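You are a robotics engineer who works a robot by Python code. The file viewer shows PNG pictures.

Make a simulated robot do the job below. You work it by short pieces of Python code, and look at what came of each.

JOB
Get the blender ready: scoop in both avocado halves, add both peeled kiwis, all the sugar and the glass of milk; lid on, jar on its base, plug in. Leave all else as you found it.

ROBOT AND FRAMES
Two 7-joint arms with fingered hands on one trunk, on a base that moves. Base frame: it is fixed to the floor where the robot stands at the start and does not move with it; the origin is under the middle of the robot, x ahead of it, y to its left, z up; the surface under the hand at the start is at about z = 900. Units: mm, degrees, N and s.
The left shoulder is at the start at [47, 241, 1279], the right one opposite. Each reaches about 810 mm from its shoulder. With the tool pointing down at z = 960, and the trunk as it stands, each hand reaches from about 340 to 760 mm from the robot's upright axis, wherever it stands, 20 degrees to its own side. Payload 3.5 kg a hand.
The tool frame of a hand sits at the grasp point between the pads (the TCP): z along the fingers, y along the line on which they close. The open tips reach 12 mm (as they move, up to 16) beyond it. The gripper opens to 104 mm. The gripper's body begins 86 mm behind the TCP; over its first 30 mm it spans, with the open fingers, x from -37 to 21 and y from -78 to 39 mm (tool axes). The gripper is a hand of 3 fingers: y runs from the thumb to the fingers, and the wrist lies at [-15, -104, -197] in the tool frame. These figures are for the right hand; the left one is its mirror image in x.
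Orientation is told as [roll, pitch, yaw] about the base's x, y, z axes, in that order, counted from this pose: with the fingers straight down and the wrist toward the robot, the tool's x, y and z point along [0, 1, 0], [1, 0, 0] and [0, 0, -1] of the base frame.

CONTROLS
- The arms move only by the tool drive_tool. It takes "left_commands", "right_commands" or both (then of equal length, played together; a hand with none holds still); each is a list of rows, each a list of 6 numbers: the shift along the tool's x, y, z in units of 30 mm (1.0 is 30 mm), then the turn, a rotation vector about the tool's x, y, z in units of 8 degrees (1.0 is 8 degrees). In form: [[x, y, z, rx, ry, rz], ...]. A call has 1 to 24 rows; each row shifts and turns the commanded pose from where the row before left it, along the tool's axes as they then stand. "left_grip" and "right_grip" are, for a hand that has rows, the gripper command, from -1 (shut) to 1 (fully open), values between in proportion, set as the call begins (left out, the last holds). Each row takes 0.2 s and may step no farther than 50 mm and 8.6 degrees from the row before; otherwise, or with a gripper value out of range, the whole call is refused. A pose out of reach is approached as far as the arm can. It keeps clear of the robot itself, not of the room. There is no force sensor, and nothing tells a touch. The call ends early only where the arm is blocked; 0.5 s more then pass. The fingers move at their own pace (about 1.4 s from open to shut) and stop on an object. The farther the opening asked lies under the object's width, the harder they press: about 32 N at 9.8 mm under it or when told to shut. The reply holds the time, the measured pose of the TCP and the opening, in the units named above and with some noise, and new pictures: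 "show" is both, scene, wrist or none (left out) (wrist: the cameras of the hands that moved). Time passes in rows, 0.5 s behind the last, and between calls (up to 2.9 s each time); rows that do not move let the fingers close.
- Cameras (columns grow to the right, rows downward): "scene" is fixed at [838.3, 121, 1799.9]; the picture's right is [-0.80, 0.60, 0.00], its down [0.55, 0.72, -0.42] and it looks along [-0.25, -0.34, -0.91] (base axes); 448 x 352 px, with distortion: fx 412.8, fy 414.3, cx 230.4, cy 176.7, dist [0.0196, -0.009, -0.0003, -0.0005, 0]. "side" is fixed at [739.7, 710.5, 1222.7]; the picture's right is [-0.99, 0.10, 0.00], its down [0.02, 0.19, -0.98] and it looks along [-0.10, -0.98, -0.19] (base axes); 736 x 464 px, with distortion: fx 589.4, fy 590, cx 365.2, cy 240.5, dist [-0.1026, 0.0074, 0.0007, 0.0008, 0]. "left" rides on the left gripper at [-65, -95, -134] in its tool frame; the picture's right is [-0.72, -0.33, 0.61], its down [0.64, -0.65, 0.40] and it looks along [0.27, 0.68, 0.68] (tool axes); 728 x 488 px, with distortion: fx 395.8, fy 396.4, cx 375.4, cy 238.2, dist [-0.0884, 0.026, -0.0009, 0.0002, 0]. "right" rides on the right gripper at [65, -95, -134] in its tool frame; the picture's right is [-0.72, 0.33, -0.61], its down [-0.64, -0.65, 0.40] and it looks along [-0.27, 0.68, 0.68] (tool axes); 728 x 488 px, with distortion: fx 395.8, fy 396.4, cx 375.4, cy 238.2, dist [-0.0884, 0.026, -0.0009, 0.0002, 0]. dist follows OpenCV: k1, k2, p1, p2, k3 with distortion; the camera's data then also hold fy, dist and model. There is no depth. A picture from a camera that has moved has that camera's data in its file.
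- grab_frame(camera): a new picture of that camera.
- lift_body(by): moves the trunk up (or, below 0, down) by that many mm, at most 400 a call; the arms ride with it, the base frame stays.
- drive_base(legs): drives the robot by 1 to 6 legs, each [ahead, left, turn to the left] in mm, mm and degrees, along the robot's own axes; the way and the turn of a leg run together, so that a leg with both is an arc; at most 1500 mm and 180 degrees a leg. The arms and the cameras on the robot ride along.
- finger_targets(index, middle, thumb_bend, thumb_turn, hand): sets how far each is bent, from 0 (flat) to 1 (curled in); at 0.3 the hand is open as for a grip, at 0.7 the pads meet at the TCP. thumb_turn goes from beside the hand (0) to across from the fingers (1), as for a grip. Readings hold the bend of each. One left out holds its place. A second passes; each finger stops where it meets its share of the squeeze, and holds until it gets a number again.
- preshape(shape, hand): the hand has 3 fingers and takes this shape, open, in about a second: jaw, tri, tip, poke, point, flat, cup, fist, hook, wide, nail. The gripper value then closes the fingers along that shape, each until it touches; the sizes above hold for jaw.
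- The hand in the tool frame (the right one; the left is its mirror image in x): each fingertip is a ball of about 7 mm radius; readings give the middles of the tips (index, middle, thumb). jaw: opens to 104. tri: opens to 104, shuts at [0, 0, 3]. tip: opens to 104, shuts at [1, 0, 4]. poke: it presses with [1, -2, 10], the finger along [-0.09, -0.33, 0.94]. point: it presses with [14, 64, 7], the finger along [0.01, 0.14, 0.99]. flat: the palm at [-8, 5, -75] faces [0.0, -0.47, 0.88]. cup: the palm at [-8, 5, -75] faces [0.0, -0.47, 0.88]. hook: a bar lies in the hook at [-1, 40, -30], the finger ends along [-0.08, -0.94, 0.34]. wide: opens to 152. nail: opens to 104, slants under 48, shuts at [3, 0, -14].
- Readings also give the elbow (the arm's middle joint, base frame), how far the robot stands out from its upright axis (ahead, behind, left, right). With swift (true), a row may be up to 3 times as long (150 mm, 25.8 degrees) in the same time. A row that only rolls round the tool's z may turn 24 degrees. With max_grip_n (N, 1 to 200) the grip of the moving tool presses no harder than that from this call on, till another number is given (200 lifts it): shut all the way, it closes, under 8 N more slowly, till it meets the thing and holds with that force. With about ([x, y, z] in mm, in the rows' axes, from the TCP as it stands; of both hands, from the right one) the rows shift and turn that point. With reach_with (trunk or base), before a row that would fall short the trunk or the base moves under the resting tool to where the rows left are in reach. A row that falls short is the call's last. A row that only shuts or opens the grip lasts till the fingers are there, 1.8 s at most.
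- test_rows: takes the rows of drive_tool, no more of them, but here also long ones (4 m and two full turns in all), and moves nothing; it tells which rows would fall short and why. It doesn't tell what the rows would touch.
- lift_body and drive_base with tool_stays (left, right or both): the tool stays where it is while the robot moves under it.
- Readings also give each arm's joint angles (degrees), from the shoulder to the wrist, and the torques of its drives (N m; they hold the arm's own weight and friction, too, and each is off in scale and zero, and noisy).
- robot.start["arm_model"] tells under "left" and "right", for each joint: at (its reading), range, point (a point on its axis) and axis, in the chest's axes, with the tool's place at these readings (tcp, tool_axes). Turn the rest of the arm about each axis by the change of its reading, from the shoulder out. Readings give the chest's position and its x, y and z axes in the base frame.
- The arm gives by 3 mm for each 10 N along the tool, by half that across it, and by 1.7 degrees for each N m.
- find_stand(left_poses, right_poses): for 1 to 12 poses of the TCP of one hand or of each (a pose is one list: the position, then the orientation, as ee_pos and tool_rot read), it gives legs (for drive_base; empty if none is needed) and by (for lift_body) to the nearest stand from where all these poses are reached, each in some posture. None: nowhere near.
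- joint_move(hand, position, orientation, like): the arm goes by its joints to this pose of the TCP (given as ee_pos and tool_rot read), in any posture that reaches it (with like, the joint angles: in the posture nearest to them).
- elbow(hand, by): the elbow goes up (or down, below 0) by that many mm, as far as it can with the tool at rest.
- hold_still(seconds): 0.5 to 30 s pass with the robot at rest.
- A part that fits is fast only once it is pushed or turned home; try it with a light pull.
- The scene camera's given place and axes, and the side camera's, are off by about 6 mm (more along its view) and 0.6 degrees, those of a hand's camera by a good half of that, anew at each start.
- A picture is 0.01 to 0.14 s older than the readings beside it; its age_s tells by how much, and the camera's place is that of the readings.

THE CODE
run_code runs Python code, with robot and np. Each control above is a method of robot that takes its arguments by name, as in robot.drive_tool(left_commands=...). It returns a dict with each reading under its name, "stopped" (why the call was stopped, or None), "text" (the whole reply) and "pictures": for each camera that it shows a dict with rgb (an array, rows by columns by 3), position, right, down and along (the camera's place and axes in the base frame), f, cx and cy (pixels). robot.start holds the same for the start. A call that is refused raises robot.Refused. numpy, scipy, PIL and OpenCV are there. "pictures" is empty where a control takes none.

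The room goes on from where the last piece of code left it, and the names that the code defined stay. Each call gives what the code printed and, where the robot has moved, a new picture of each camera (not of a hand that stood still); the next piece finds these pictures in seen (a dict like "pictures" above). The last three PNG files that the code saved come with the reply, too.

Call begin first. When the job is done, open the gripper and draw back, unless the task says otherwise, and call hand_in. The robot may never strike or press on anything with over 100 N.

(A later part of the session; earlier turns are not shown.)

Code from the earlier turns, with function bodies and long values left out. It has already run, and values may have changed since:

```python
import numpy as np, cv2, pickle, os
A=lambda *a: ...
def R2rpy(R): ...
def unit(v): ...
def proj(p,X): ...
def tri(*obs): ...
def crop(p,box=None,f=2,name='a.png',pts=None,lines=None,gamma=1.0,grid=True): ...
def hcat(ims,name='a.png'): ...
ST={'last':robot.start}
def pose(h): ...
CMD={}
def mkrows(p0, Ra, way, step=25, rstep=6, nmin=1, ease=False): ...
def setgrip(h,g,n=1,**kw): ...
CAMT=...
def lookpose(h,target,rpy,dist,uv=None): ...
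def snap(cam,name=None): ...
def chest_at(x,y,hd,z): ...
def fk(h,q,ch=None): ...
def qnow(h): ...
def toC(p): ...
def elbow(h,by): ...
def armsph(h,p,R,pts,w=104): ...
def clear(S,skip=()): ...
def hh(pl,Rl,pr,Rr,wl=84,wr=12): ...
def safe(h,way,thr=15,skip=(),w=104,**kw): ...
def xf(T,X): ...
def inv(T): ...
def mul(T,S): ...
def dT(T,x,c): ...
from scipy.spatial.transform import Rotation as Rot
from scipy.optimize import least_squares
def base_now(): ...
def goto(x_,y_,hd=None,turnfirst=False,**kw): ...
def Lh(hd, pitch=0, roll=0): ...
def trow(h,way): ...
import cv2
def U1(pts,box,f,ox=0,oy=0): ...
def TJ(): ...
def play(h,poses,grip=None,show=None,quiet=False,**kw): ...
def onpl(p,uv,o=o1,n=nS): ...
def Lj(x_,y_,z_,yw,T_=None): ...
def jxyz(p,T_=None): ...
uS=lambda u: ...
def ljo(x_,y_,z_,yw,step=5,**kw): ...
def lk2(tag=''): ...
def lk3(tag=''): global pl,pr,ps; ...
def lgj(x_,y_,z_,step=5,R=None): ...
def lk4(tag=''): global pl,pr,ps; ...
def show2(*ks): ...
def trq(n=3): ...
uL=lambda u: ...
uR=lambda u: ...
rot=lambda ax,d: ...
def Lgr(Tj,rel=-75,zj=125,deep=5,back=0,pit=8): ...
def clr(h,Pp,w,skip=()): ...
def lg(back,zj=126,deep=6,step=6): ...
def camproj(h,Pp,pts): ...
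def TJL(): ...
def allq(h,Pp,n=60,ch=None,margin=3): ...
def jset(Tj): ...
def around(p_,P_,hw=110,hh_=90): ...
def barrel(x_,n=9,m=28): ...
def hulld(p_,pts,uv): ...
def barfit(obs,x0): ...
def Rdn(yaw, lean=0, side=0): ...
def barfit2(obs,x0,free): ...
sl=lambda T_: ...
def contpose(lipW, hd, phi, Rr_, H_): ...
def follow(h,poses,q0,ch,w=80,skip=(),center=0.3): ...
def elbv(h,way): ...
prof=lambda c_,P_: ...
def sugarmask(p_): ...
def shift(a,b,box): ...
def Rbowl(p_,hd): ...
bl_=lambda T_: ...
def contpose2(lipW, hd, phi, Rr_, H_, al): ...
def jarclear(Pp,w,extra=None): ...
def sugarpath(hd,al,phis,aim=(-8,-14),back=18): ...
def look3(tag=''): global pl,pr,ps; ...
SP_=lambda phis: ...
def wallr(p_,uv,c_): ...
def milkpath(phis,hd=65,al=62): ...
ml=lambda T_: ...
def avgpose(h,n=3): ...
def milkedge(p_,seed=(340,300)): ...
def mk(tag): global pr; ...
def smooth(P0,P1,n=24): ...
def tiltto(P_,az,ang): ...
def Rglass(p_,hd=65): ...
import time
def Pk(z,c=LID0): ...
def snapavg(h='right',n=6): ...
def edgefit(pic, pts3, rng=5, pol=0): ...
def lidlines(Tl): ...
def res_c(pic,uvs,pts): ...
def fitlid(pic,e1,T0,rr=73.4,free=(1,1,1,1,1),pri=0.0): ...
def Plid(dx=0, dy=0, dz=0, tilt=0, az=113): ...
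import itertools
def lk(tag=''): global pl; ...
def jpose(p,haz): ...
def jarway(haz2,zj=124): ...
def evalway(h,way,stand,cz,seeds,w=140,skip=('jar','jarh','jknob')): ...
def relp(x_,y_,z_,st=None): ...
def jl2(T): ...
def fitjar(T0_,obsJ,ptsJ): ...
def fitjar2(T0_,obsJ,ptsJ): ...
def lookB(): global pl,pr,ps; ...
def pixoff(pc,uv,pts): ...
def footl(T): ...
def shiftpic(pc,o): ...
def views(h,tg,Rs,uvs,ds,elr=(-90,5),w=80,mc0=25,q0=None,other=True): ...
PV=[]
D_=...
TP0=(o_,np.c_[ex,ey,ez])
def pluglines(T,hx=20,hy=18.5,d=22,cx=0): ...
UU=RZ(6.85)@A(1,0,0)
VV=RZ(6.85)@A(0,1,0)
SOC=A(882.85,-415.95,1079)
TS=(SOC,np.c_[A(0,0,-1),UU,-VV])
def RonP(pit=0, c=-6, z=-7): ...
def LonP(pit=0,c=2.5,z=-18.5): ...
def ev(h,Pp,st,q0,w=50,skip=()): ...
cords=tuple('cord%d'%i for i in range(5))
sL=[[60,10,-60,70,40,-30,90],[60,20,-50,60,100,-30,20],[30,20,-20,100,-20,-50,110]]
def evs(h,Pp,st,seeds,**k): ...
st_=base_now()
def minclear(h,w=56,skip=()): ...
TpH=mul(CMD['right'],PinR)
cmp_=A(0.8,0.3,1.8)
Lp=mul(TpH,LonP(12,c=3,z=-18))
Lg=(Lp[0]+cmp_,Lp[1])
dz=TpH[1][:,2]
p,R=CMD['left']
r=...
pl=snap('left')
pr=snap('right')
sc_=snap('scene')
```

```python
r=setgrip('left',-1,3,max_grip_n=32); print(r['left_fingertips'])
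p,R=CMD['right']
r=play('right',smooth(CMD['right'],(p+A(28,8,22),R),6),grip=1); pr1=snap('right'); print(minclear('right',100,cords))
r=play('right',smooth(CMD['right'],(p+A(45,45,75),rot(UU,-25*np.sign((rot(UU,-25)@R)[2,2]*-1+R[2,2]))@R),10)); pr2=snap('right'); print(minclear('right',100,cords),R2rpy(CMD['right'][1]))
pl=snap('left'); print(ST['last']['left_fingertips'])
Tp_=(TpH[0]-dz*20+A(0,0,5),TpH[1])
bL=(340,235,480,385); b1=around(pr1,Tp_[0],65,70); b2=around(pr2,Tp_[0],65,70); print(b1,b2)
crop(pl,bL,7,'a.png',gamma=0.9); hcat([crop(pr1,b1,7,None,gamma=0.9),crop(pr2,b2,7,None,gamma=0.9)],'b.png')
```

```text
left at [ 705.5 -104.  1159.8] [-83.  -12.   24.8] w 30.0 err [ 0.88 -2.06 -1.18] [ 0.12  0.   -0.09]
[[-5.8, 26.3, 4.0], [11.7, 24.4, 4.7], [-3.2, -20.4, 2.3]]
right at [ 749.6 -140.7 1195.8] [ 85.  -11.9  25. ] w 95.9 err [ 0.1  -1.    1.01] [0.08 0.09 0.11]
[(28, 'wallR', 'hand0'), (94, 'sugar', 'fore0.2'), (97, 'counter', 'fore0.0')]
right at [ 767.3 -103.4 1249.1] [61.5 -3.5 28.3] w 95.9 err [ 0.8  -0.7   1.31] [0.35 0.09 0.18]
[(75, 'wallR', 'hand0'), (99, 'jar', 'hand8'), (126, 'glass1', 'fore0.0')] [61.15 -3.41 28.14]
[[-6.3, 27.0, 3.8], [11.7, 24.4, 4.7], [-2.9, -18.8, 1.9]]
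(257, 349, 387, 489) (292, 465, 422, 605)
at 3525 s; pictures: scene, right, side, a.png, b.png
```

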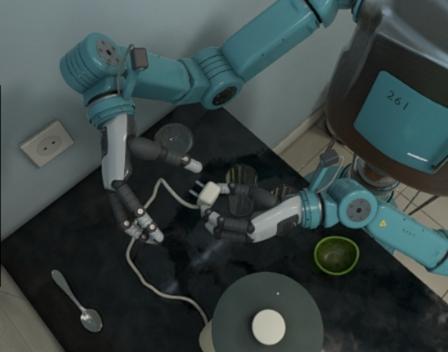

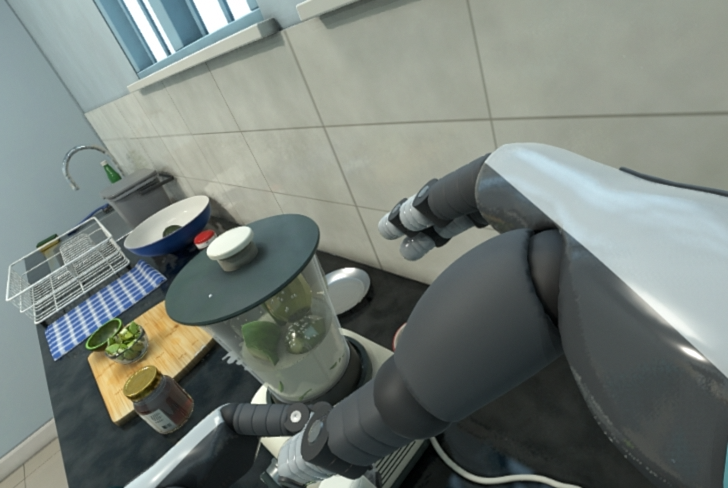

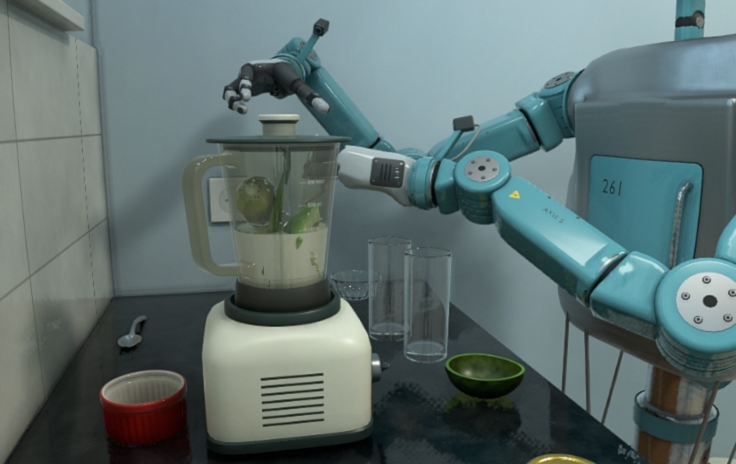

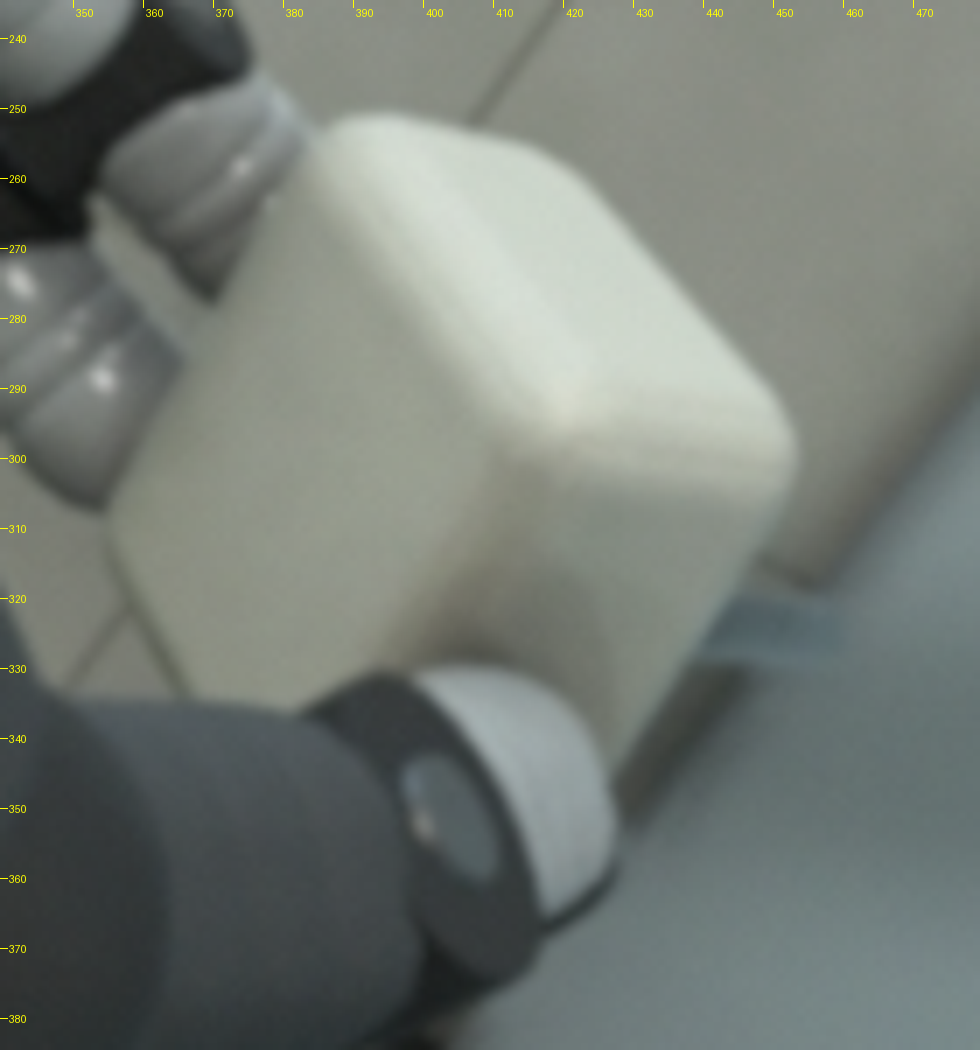

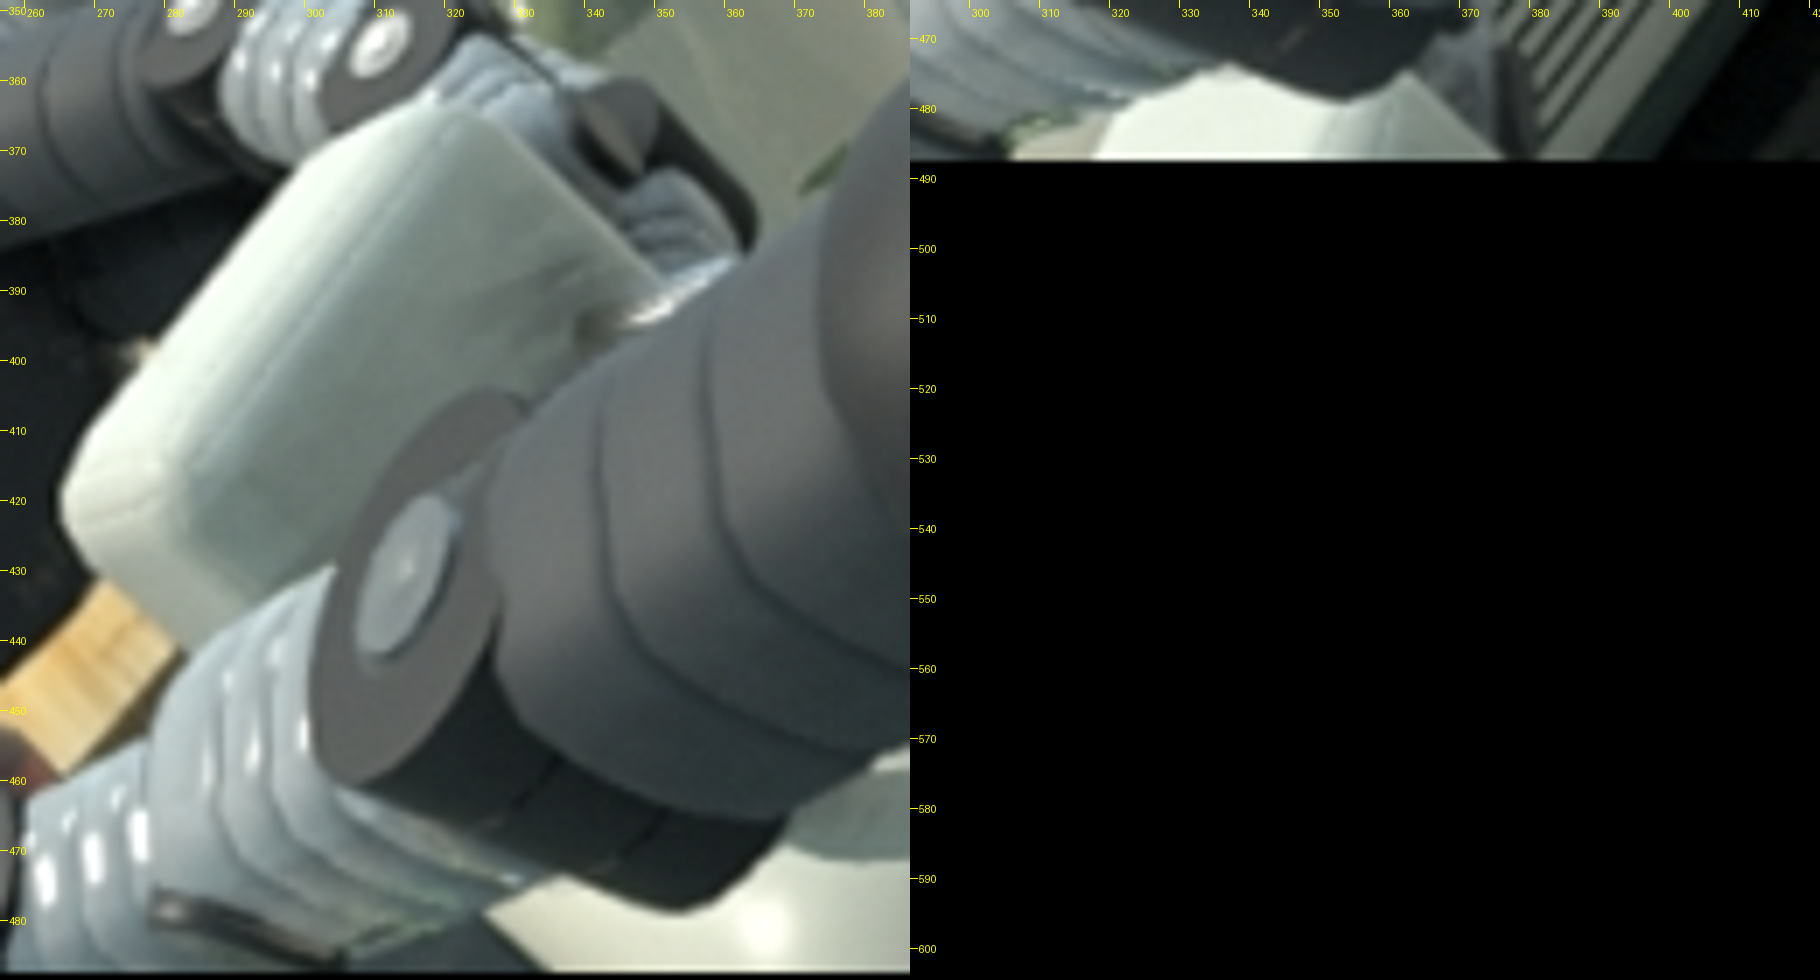

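```python
from scipy.spatial import ConvexHull
sph=np.array([unit(v) for v in np.random.RandomState(0).randn(250,3)])
def boxpts(dm):
    x0,x1,hy,d,rr=dm; cs=A([[x,y,z] for x in (x0+rr,x1-rr) for y in (-hy+rr,hy-rr) for z in (-rr,-d+rr)])
    return (cs[:,None]+sph[None]*rr).reshape(-1,3)
def silres(pc,uv,T,dm):
    eq=ConvexHull(proj(pc,xf(T,boxpts(dm)))).equations; return (uv@eq[:,:2].T+eq[:,2]).max(1)
def pinpts(L=17.2): return A([[0,-9.5,L],[0,-9.5,0],[0,9.5,L],[0,9.5,0]])
bx=(165,125,305,275)
sil=[U1([(290,197),(250,222),(207,280),(215,400),(232,480),(270,500),(440,535),(500,495),(521,460),(505,380),(470,265),(380,228)],bx,4.6),
     U1([(290,192),(240,222),(213,262),(200,350),(187,450),(205,490),(260,515),(395,548),(440,535),(480,500),(492,450),(503,290),(480,258),(390,222)],bx,4.6),
     U1([(320,148),(270,185),(190,255),(150,305),(138,345),(170,392),(260,465),(350,523),(390,505),(430,462),(510,375),(528,330),(510,295),(400,200)],bx,4.6)]
pin=[U1([D_[k][i] for k in ('t1','b1','t2','b2')],bx,4.6) for i in range(3)]
bR_=(230,220,410,420); bL=(340,235,480,385)
silR=U1([(445,328),(368,375),(298,450),(238,515),(220,560),(248,610),(318,675),(498,365),(553,415),(648,505),(660,550),(633,605)],bR_,4.4); pinR=U1([(528,542),(443,585),(618,412),(536,458)],bR_,4.4)
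silL=U1([(390,113),(330,122),(290,165),(215,300),(150,420),(107,520),(140,610),(190,692),(460,127),(540,147),(585,180),(680,285),(775,390),(797,450),(780,510),(730,600),(660,705),(615,775)],bL,7); pinL=U1([(832,630)],bL,7)[0]
Ti=(TpH[0]-dz*20,TpH[1]); prH=pr; plH=pl
def f_(y):
    dm=y[:5]; L=y[5]; T0=dT(TP0,y[6:12],A(0,0,0)); T1=dT(Ti,y[12:18],A(0,0,0)); T2=(T1[0]+y[18:21],T1[1]); o=[]
    for i in range(3):
        T0i=(T0[0]+y[21+3*i:24+3*i],T0[1]); o+=[silres(PV[i],sil[i],T0i,dm),(proj(PV[i],xf(T0i,pinpts(L)))-pin[i]).ravel()]
    o+=[silres(plH,silL,T1,dm),proj(plH,xf(T1,pinpts(L)))[0]-pinL,silres(prH,silR,T2,dm),(proj(prH,xf(T2,pinpts(L)))-pinR).ravel(),y[18:21]*0.3,y[21:]*0.5]
    return np.concatenate(o)
y0=np.r_[-18,19,17,23,4.5,17.2,np.zeros(24)]
s=least_squares(f_,y0,diff_step=None,x_scale=1.0,jac='2-point',max_nfev=30,loss='soft_l1')
y=s.x; print(y.round(1),np.sqrt(np.mean(s.fun**2)).round(2))
DM=y[:5]; PL_=y[5]; T1=dT(Ti,y[12:18],A(0,0,0))
def handof(pc,h):  # hand pose at the time of a picture
    c,M=CAMT[h]; R_=A([pc['right'],pc['down'],pc['along']]).T@M; return (A(pc['position'])-R_@c,R_)
PinL=mul(inv(handof(plH,'left')),T1); print(PinL[0],Rot.from_matrix(PinL[1]).as_rotvec(degrees=True))
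print('left tips in plug frame',[xf(inv(PinL),A(t_))[0].round(1) for t_ in ST['last']['left_fingertips']])
def plines(T): return pluglines(T,(DM[1]-DM[0])/2,DM[2],DM[3],(DM[1]+DM[0])/2)
hcat([crop(plH,bL,5,None,lines=plines(T1)),crop(prH,(260,270,410,420),5,None,lines=plines((T1[0]+y[18:21],T1[1])))],'a.png')
Li=mul(TS,inv(PinL)); print(Li[0],R2rpy(Li[1]))
for st in [(180,-100,-25),(175,-70,-28),(180,-120,-20),(180,-90,-20)]: print(st,evs('left',Li,st,sL,skip=('wallR',)+cords))
```

```text
[-20.   19.9  18.4  23.8   6.2  17.7   1.3   0.2  -0.6   1.   -1.9   0.    4.5  -1.    4.8  -9.1   6.8  -4.    0.1  -0.6  -0.4   0.6   0.1   0.    0.1   0.    0.1  -0.8  -0.2  -0.1] 0.36
[-9.46  3.19 17.8 ] [  2.68 -18.2   -9.88]
left tips in plug frame [array([ -5.5,  22.9, -14.7]), array([ 12. ,  23.3, -19.5]), array([  5.1, -21.7, -16.7])]
[ 877.6  -396.63 1075.06] [-71.84 -10.14   7.93]
(180, -100, -25) (0.0, ('glass2', -5, 'fore0.0'), 26, [57, 4, -38, 55, -3, -19, 105])
(175, -70, -28) (0.0, ('glass2', 3, 'fore0.0'), 25, [58, 2, -35, 50, -7, -18, 107])
(180, -120, -20) (0.0, ('glass2', 7, 'fore0.0'), 23, [60, 1, -42, 50, 1, -16, 104])
(180, -90, -20) (0.0, ('glass1', 23, 'fore0.6'), 16, [64, -6, -40, 38, -5, -11, 107])
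at 3525 s; pictures: a.png
```

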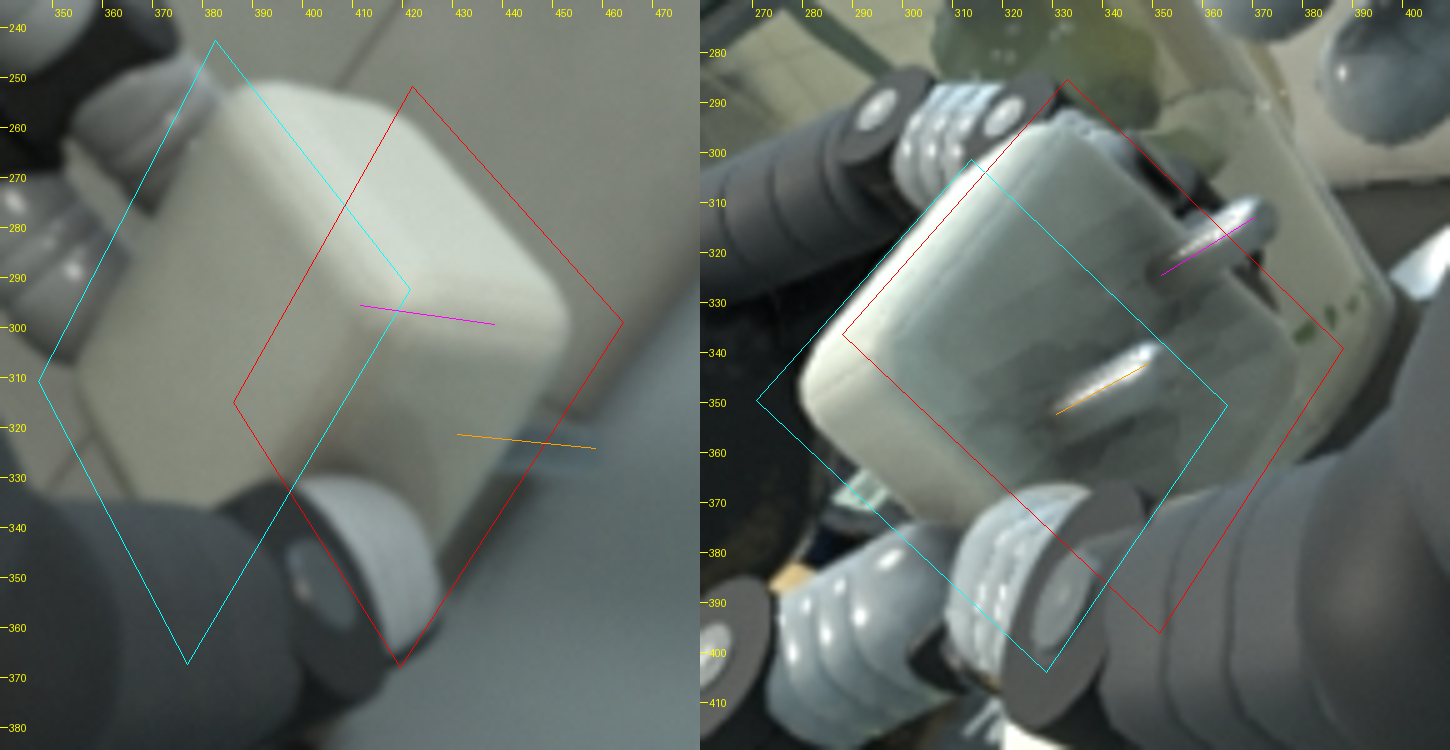

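```python
t0=time.time()
def bestq(h,Pp,st,n=14,w=50,skip=()):
    ch=chest_at(*st,1259); qs=allq(h,Pp,n,ch); o=[]
    for q in qs:
        cl=clear(armsph(h,*Pp,fk(h,q[:7],ch)[2],w),skip); k=min(cl,key=lambda k:cl[k][0]); o.append((cl[k][0],k,q.round().astype(int).tolist()))
    return sorted(o,reverse=True)
S2=(180,-85,-20)
for st in [S2,(178,-70,-22)]:
    print(st); [print('  ',o) for o in bestq('left',Li,st,skip=('wallR',)+cords)[:5]]
tg=SOC+VV*12; res=[]
for yw,ln,sd in itertools.product((-20,0,20,40),(15,35,55),(-40,-20,0,20)):
    R_=Rdn(yw,ln,sd)
    for uv in ((235,200),(400,80),(550,80),(150,330),(330,120)):
        for d_ in (300,360):
            Pl=lookpose('right',tg,R_,d_,uv); S_=armsph('right',*Pl,None,20)
            if min(v[0] for v in clear(S_,cords).values())<25: continue
            if hh(*Li,*Pl,50,20)[0]<35 or hh(Li[0]+VV*50,Li[1],*Pl,50,20)[0]<35: continue
            a_=ev('right',Pl,S2,[30,10,10,120,30,-80,20],w=20,skip=cords)
            if a_[0]>1 or a_[1][1]<25: continue
            b_=ev('right',Pl,st_,[30,10,10,110,30,-80,20],w=20,skip=cords)
            cam=Pl[0]+R_@A(65,-95,-134)
            if b_[0]<1: res.append((min(a_[1][1],b_[1][1]),Pl,(yw,ln,sd),uv,d_,cam.round(),a_[1:],b_[1:],hh(*CMD['left'],*Pl,50,20)[0]))
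res.sort(key=lambda o:-o[0]); print(len(res),time.time()-t0)
for i,o in enumerate(res[:12]): print(i,o[0],o[1][0].round(),*o[2:])
```

```text
(180, -85, -20)
   (31, 'glass1', [69, -4, -56, 35, -18, -12, 137, 556, -14, 1138])
   (25, 'glass1', [65, -8, -39, 35, -7, -10, 108, 545, -24, 1127])
   (22, 'glass1', [63, -11, -26, 35, 5, -10, 82, 535, -33, 1121])
   (21, 'glass1', [61, -18, -2, 35, 21, -12, 40, 517, -54, 1119])
   (21, 'glass1', [61, -19, -1, 35, 22, -12, 39, 517, -55, 1119])
(178, -70, -22)
   (63, 'glass1', [92, -8, -143, 33, -17, -23, -132, 569, -33, 1218])
   (50, 'glass1', [82, -2, -102, 33, 154, 18, 13, 575, -11, 1184])
   (49, 'glass1', [81, -2, -99, 33, 153, 18, 11, 575, -11, 1181])
   (24, 'glass1', [62, -20, 7, 33, -158, 11, -148, 517, -55, 1126])
   (24, 'glass1', [62, -20, 6, 33, -158, 11, -147, 518, -55, 1126])
9 5.1366260051727295
0 64 [ 759. -346. 1252.] (-20, 35, -20) (150, 330) 360 [ 667. -199. 1282.] (('wallR', 64, 'fore0.0'), 12, [71, -10, -38, 85, -25, -95, 26]) (('wallR', 65, 'hand8'), 2, [53, 25, -8, 124, -28, -113, 7]) 115
1 55 [ 654. -358. 1059.] (-20, 15, -20) (400, 80) 360 [ 579. -217. 1135.] (('wallR', 55, 'fore0.0'), 9, [44, -1, -40, 107, -23, -106, 23]) (('counter', 57, 'fore0.0'), 2, [18, 12, 7, 142, -31, -112, 1]) 104
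2 41 [ 742. -308.  974.] (-20, 15, 20) (550, 80) 300 [ 625. -249. 1092.] (('sugar', 41, 'hand10'), 14, [33, -9, -17, 91, 0, -65, 24]) (('sugar', 41, 'hand10'), 19, [7, 12, 21, 124, 12, -74, 26]) 117
3 40 [ 691. -277.  977.] (-20, 15, 20) (550, 80) 360 [ 574. -218. 1095.] (('sugar', 40, 'hand8'), 13, [23, -10, -22, 105, -5, -70, 26]) (('sugar', 40, 'hand8'), 8, [-1, 8, 18, 136, 7, -77, 29]) 122
4 36 [ 673. -366. 1081.] (0, 55, -40) (235, 200) 360 [ 569. -230. 1038.] (('glass1', 36, 'hand12'), 12, [12, -10, -29, 110, -72, -42, 30]) (('glass1', 36, 'hand12'), 4, [-12, 14, 0, 139, -64, -58, 37]) 162
5 27 [ 847. -354. 1233.] (0, 15, -40) (150, 330) 300 [ 740. -218. 1267.] (('wallR', 51, 'hand8'), 4, [93, -19, -41, 33, -7, -73, 9]) (('wallR', 27, 'fore0.0'), 9, [69, 38, -26, 96, -2, -106, 3]) 118
6 15 [ 795. -380. 1218.] (-20, 35, -20) (150, 330) 300 [ 703. -233. 1249.] (('wallR', 27, 'hand8'), 13, [69, -9, -35, 77, -26, -84, 27]) (('wallR', 15, 'fore0.0'), 9, [48, 37, -10, 119, -16, -105, 21]) 111
7 -3 [ 819. -317. 1271.] (0, 15, -40) (150, 330) 360 [ 711. -181. 1305.] (('wallR', 91, 'hand8'), 3, [94, -19, -42, 43, -5, -84, 9]) (('wallR', -3, 'fore0.0'), 2, [90, 47, -56, 100, 19, -113, 22]) 126
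8 -89 [ 724. -372. 1217.] (-20, 15, -20) (235, 200) 360 [ 649. -231. 1292.] (('wallR', 36, 'fore0.0'), 5, [76, -5, -36, 84, -7, -110, 21]) (('wallR', -89, 'fore0.0'), 2, [110, 71, -83, 122, 47, -113, 63]) 146
at 3525 s; pictures: none, as the robot has not moved
```

```python
def rep2(tag=''):
    r=ST['last']; Sl=armsph('left',*fk('left',qnow('left'))[:3],50); Sr=armsph('right',*fk('right',qnow('right'))[:3],30)
    d=min(np.linalg.norm(c-d_)-r1-r2 for c,r1,_ in Sl for d_,r2,_ in Sr)
    print(tag,base_now(),'L',minclear('left',50,cords)[:2],qnow('left').round(),'R',minclear('right',30,cords)[:2],toC(r['right_elbow']).round(),qnow('right').round(),'LR',round(d),r['left_fingertips']); return d
wayR=[(A(790,-190,1285),Rdn(10,35,25)),(A(790,-300,1285),Rdn(-12,40,-8))]
print(trow('right',wayR)[:50],elbv('right',wayR))
ps_=mkrows(*CMD['right'],wayR,20,6)
for i in range(0,len(ps_),5):
    r=play('right',ps_[i:i+5],quiet=True,grip=-0.6)
    if r.get('bad'): break
    if toC(r['right_elbow'])[1]<-400: r=elbow('right',-60)
    if minclear('right',30,cords)[0][0]<20: print('near'); break
rep2('parked')
goto(176,-62,3,turnfirst=True,tool_stays='both'); rep2('A')
```

```text
every row is in reach
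right fingertips at the last ([-395, -405, -415, -424, -433, -441, -448, -456, -462, -467, -471, -475, -477, -479], array([  62.,   44.,  -21.,  123.,    4., -105.,   36.]))
parked [174.4 -54.9  14.9] L [(53, 'jar', 'hand5'), (71, 'glass2', 'hand1')] [ 48.   4. -59. 100. -12. -37. 123.] R [(76, 'glass1', 'fore0.0'), (108, 'wallR', 'hand8')] [ 502. -334. 1095.] [  56.   12.    3.  123.  -20. -100.    0.] LR 135 [[-5.9, 28.3, 4.5], [13.2, 24.2, 6.3], [-2.6, -18.2, 1.8]]
base [173.2, -63.4, 2.8]
A [173.2 -63.4   2.8] L [(55, 'jar', 'hand5'), (70, 'glass2', 'hand1')] [ 42.  16. -52. 114. -15. -44. 124.] R [(107, 'wallR', 'hand8'), (114, 'glass1', 'fore0.0')] [ 462. -345. 1108.] [ 60.   1.  -8. 111. -22. -93.   6.] LR 149 [[-5.7, 28.7, 4.6], [13.2, 24.2, 6.3], [-3.1, -17.8, 1.4]]
at 3538 s; pictures: scene, right, side
```

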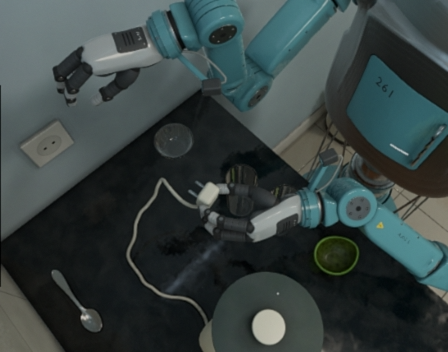

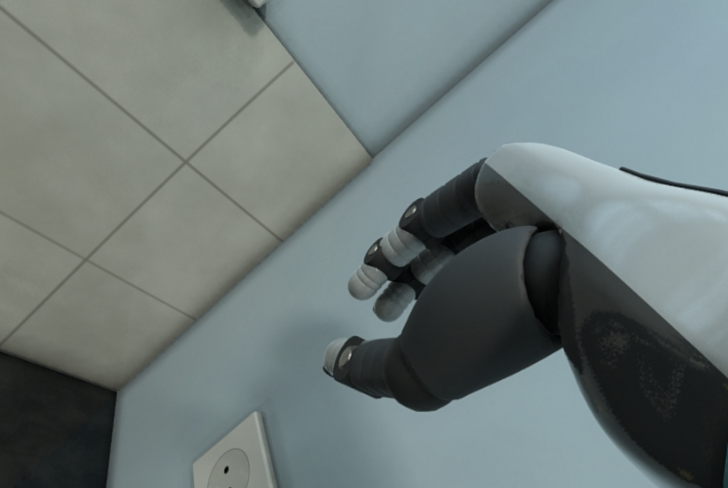

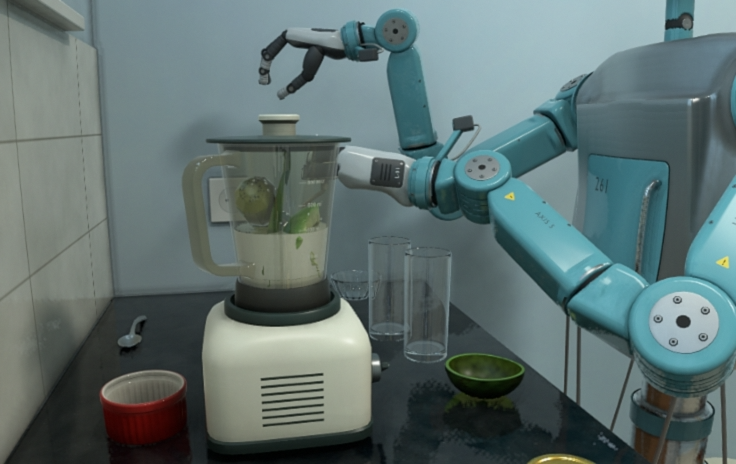

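```python
r=setgrip('left',-1,1,max_grip_n=24)
safe('left',[(A(775,-195,1160),Lh(-70,18,-5))],thr=15,w=50,skip=cords,step=15)
r=elbow('left',90); rep2('L1')
goto(177,-70,-10,turnfirst=True,tool_stays='both'); d=rep2('B')
if d>30:
    safe('left',[(A(820,-265,1150),Li[1])],thr=15,w=50,skip=cords,step=15); d=rep2('L2')
if d>30:
    goto(178,-75,-21,turnfirst=True,tool_stays='both'); rep2('C')
print(ST['last']['left_elbow'],ST['last']['stopped'])
pl=snap('left')
```

```text
left at [ 705.1 -103.6 1159.5] [-82.8 -12.   25. ] w 29.3 err [0.  1.1 0.2] [ 0.13 -0.05 -0.08]
left at [ 774.6 -194.1 1162.2] [-72.    4.7  21.3] w 30.4 err [-0.4  0.9  2.2] [-0.04 -0.07 -0.24]
L1 [173.5 -64.2   3.2] L [(82, 'jar', 'fore0.6'), (124, 'glass1', 'hand2')] [ 83.   8. -82.  86.  16. -48. 148.] R [(108, 'wallR', 'hand8'), (112, 'glass1', 'fore0.0')] [ 465. -347. 1110.] [ 61.   1.  -8. 111. -22. -93.   6.] LR 24 [[-7.0, 26.3, 3.9], [11.6, 25.2, 6.5], [-3.0, -18.8, 1.9]]
base [175.2, -67.3, -9.7]
B [175.2 -67.3  -9.7] L [(63, 'jar', 'fore0.6'), (122, 'base', 'fore0.4')] [ 80.  27. -79. 104.  13. -58. 153.] R [(108, 'wallR', 'hand8'), (154, 'glass1', 'fore0.0')] [ 419. -357. 1131.] [ 64. -10. -16.  97. -22. -85.  11.] LR 23 [[-7.0, 26.3, 3.9], [11.6, 25.2, 6.5], [-3.0, -18.8, 1.9]]
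[558.6, 219.8, 1189.7] None
at 3545 s; pictures: scene, left, side
```

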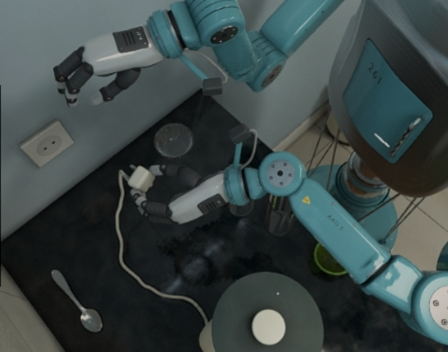

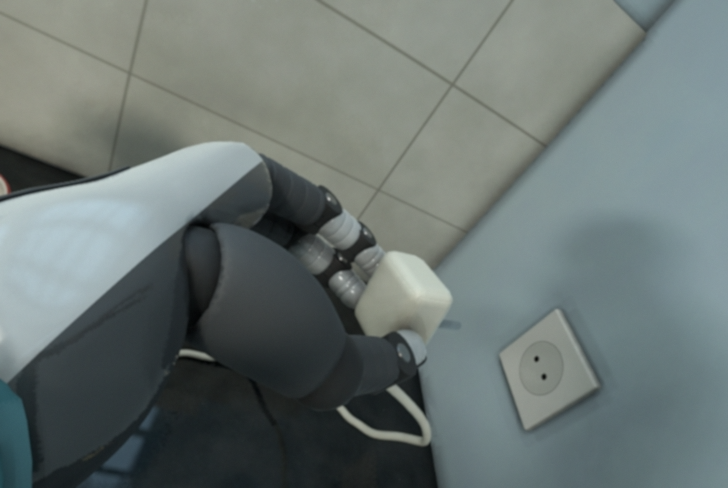

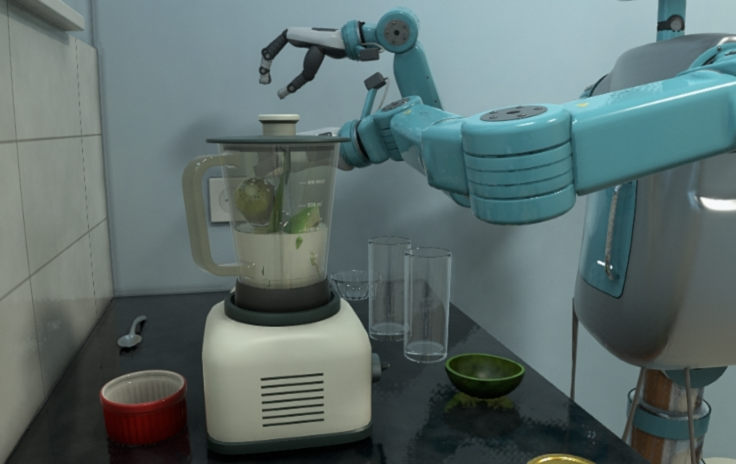

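```python
plS0=pl
r=play('right',smooth(CMD['right'],(CMD['right'][0]+A(0,-25,35),CMD['right'][1]),6)); rep2('R')
safe('left',[(A(790,-210,1125),CMD['left'][1]),(A(822,-268,1105),Li[1])],thr=15,w=50,skip=cords,step=15); d=rep2('L2')
if d>30:
    goto(178,-75,-21,turnfirst=True,tool_stays='both'); rep2('C')
print(ST['last']['left_elbow'],ST['last']['stopped'])
plS1=snap('left')
print(trow('left',[(Li[0]+VV*45,Li[1]),(Li[0]-VV*8,Li[1])])[:80])
H12=[SOC+UU*9.5,SOC-UU*9.5]
hcat([crop(p_,around(p_,SOC,60,60),7,None,pts=H12,gamma=0.8) for p_ in (plS0,plS1)],'a.png'); print([around(p_,SOC,60,60) for p_ in (plS0,plS1)])
```

```text
right at [ 791.2 -324.8 1321.5] [ -8.1 -40.  -11.5] w 18.5 err [ 0.   1.9 -1.9] [-0.08  0.02 -0.06]
R [175.2 -67.4  -9.7] L [(63, 'jar', 'fore0.6'), (122, 'base', 'fore0.4')] [ 80.  27. -79. 103.  13. -58. 153.] R [(55, 'wallR', 'fore0.0'), (209, 'glass1', 'fore0.0')] [ 425. -418. 1173.] [ 73.   2. -24.  95.  -9. -90.  20.] LR 65 [[-7.0, 26.3, 3.9], [11.6, 25.2, 6.5], [-3.0, -18.8, 1.9]]
left at [ 821.6 -268.3 1102.4] [-71.9  -9.9   7.8] w 29.4 err [-0.4 -0.3 -2.6] [-0.09  0.23 -0.14]
L2 [175.2 -67.4  -9.7] L [(48, 'jar', 'fore0.6'), (55, 'glass1', 'hand0')] [ 71.  13. -76.  72.  -4. -25. 142.] R [(55, 'wallR', 'fore0.0'), (209, 'glass1', 'fore0.0')] [ 425. -415. 1170.] [ 73.   2. -23.  95.  -9. -90.  19.] LR 122 [[-7.0, 26.7, 6.2], [11.6, 25.2, 6.5], [-3.0, -18.8, 1.9]]
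base [181.6, -77.0, -21.6]
C [181.6 -77.  -21.6] L [(23, 'jar', 'fore0.4'), (43, 'base', 'fore0.4')] [ 66.  32. -71.  90.  -7. -34. 145.] R [(60, 'wallR', 'fore0.0'), (241, 'glass1', 'fore0.2')] [ 385. -414. 1197.] [ 78. -10. -29.  81.  -8. -81.  23.] LR 123 [[-7.0, 26.7, 6.2], [11.6, 25.2, 6.5], [-3.0, -18.8, 1.9]]
[585.6, 166.3, 1128.8] None
every row is in reach
left fingertips at the last pose, as now bent (base frame)
[(477, 307, 597, 427), (448, 260, 568, 380)]
at 3552 s; pictures: scene, right, left, side, a.png
```

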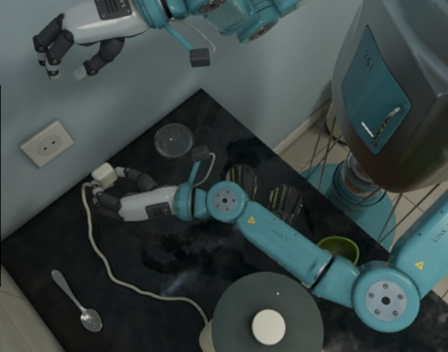

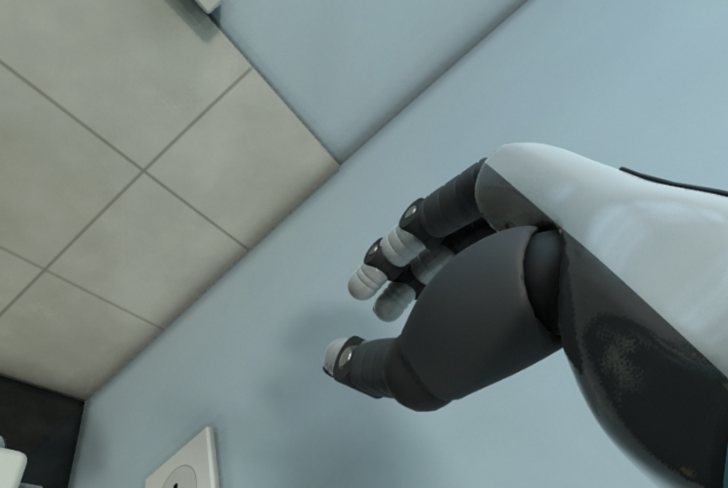

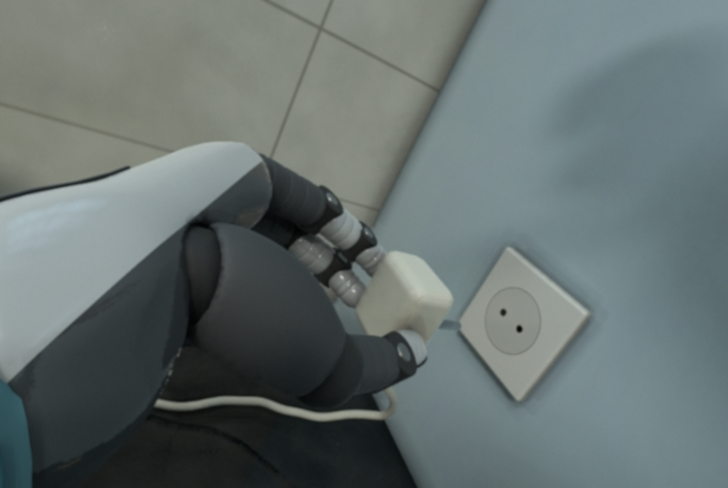

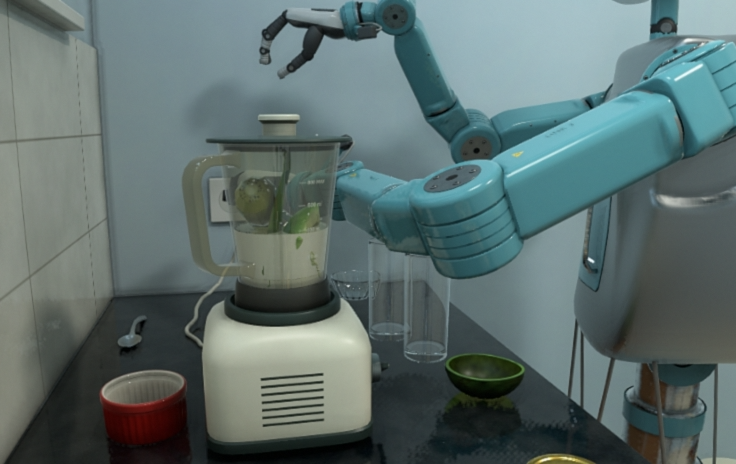

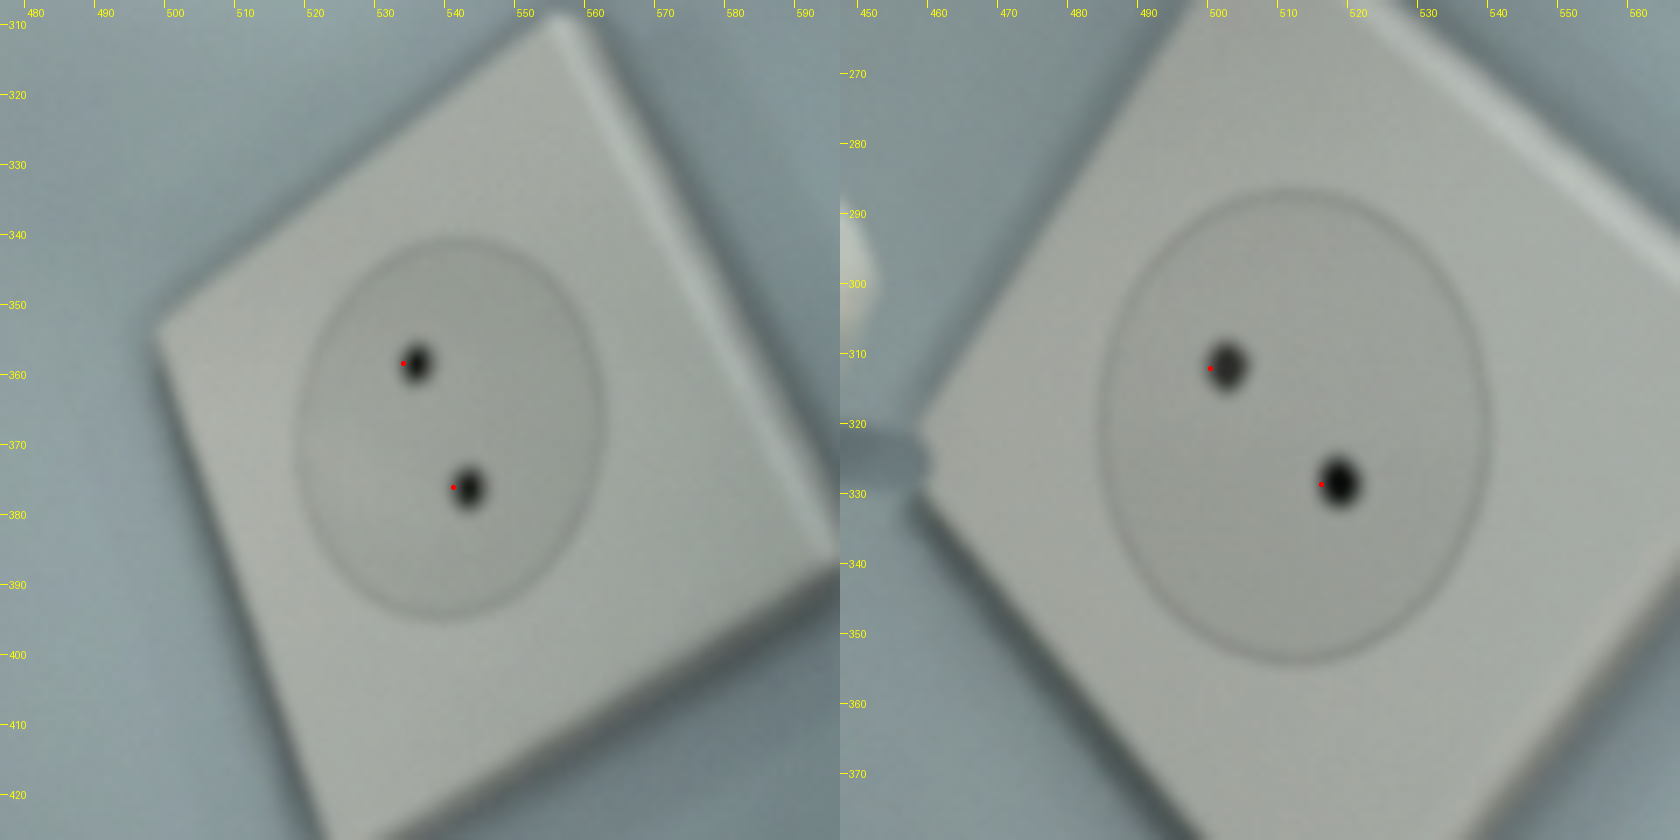

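```python
def blob(pc,uv,rad=7):
    g=cv2.cvtColor(pc['rgb'],cv2.COLOR_RGB2GRAY).astype(float); u,v=np.round(uv).astype(int); P_=g[v-rad:v+rad+1,u-rad:u+rad+1]
    w_=np.clip(np.median(P_)*0.6-P_,0,None); yy,xx=np.mgrid[v-rad:v+rad+1,u-rad:u+rad+1]; return A((w_*xx).sum(),(w_*yy).sum())/max(w_.sum(),1e-9)
def Pins(a,du=0,dzz=0,S_=None): return mul(((SOC if S_ is None else S_)+VV*a+UU*du+A(0,0,dzz),TS[1]),inv(PinL))
pics=[plS0,plS1]
safe('left',[Pins(70,6,-4)],thr=12,w=50,skip=cords+('wallR',),step=12); rep2('70'); pics.append(snap('left'))
safe('left',[Pins(42,5,-8)],thr=12,w=50,skip=cords+('wallR',),step=8); rep2('42'); pics.append(snap('left'))
obs=[[blob(p_,proj(p_,h_)[0]+A(2,0)) for h_ in H12] for p_ in pics]; print(np.round(obs,1).tolist())
for k in range(2): print(tri(*[(p_,o[k]) for p_,o in zip(pics,obs)]),H12[k])
pl=pics[-1]; Tn=mul(handof(pl,'left'),PinL)
crop(pl,(340,235,520,385),7,'a.png',lines=plines(Tn),pts=H12,gamma=0.8)
print([ (handof(p_,'left')[0]).round(1) for p_ in pics[2:]],CMD['left'][0])
```

```text
left at [ 876.8 -326.9 1071.1] [-72.  -10.    8.1] w 29.3 err [ 1.59 -0.49  0.04] [-0.17  0.12  0.14]
70 [181.6 -77.1 -21.6] L [(40, 'glass2', 'fore0.4'), (43, 'base', 'fore0.4')] [ 67.  14. -67.  59. -13. -19. 144.] R [(60, 'wallR', 'fore0.0'), (241, 'glass1', 'fore0.2')] [ 385. -414. 1197.] [ 78. -10. -29.  81.  -8. -81.  23.] LR 139 [[-7.0, 26.7, 6.2], [11.6, 25.2, 6.5], [-3.0, -18.8, 1.9]]
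left at [ 877.6 -355.2 1067.1] [-71.9 -10.    8.2] w 29.3 err [ 0.04 -0.87  0.04] [-0.07  0.13  0.26]
42 [181.6 -77.1 -21.6] L [(33, 'glass1', 'fore0.6'), (33, 'glass2', 'fore0.2')] [ 67.   8. -64.  50. -17. -16. 144.] R [(60, 'wallR', 'fore0.0'), (241, 'glass1', 'fore0.2')] [ 385. -414. 1197.] [ 78. -10. -29.  81.  -8. -81.  23.] LR 130 [[-7.0, 26.7, 6.2], [11.6, 25.2, 6.5], [-3.0, -18.8, 1.9]]
[[[536.1, 358.5], [543.5, 376.3]], [[502.8, 311.9], [518.9, 328.5]], [[512.8, 313.0], [535.6, 336.2]], [[482.8, 298.6], [505.6, 322.9]]]
(array([ 891.26, -415.55, 1080.25]), [0.4, 0.1, 1.2, 0.9]) [ 892.28 -414.82 1079.  ]
(array([ 872.54, -418.06, 1080.19]), [0.4, 0.1, 1.1, 0.9]) [ 873.42 -417.08 1079.  ]
[array([ 877.3, -330.7, 1071.2]), array([ 879.4, -357.1, 1067.6])] [ 877.56 -354.33 1067.06]
at 3555 s; pictures: scene, left, side, a.png
```

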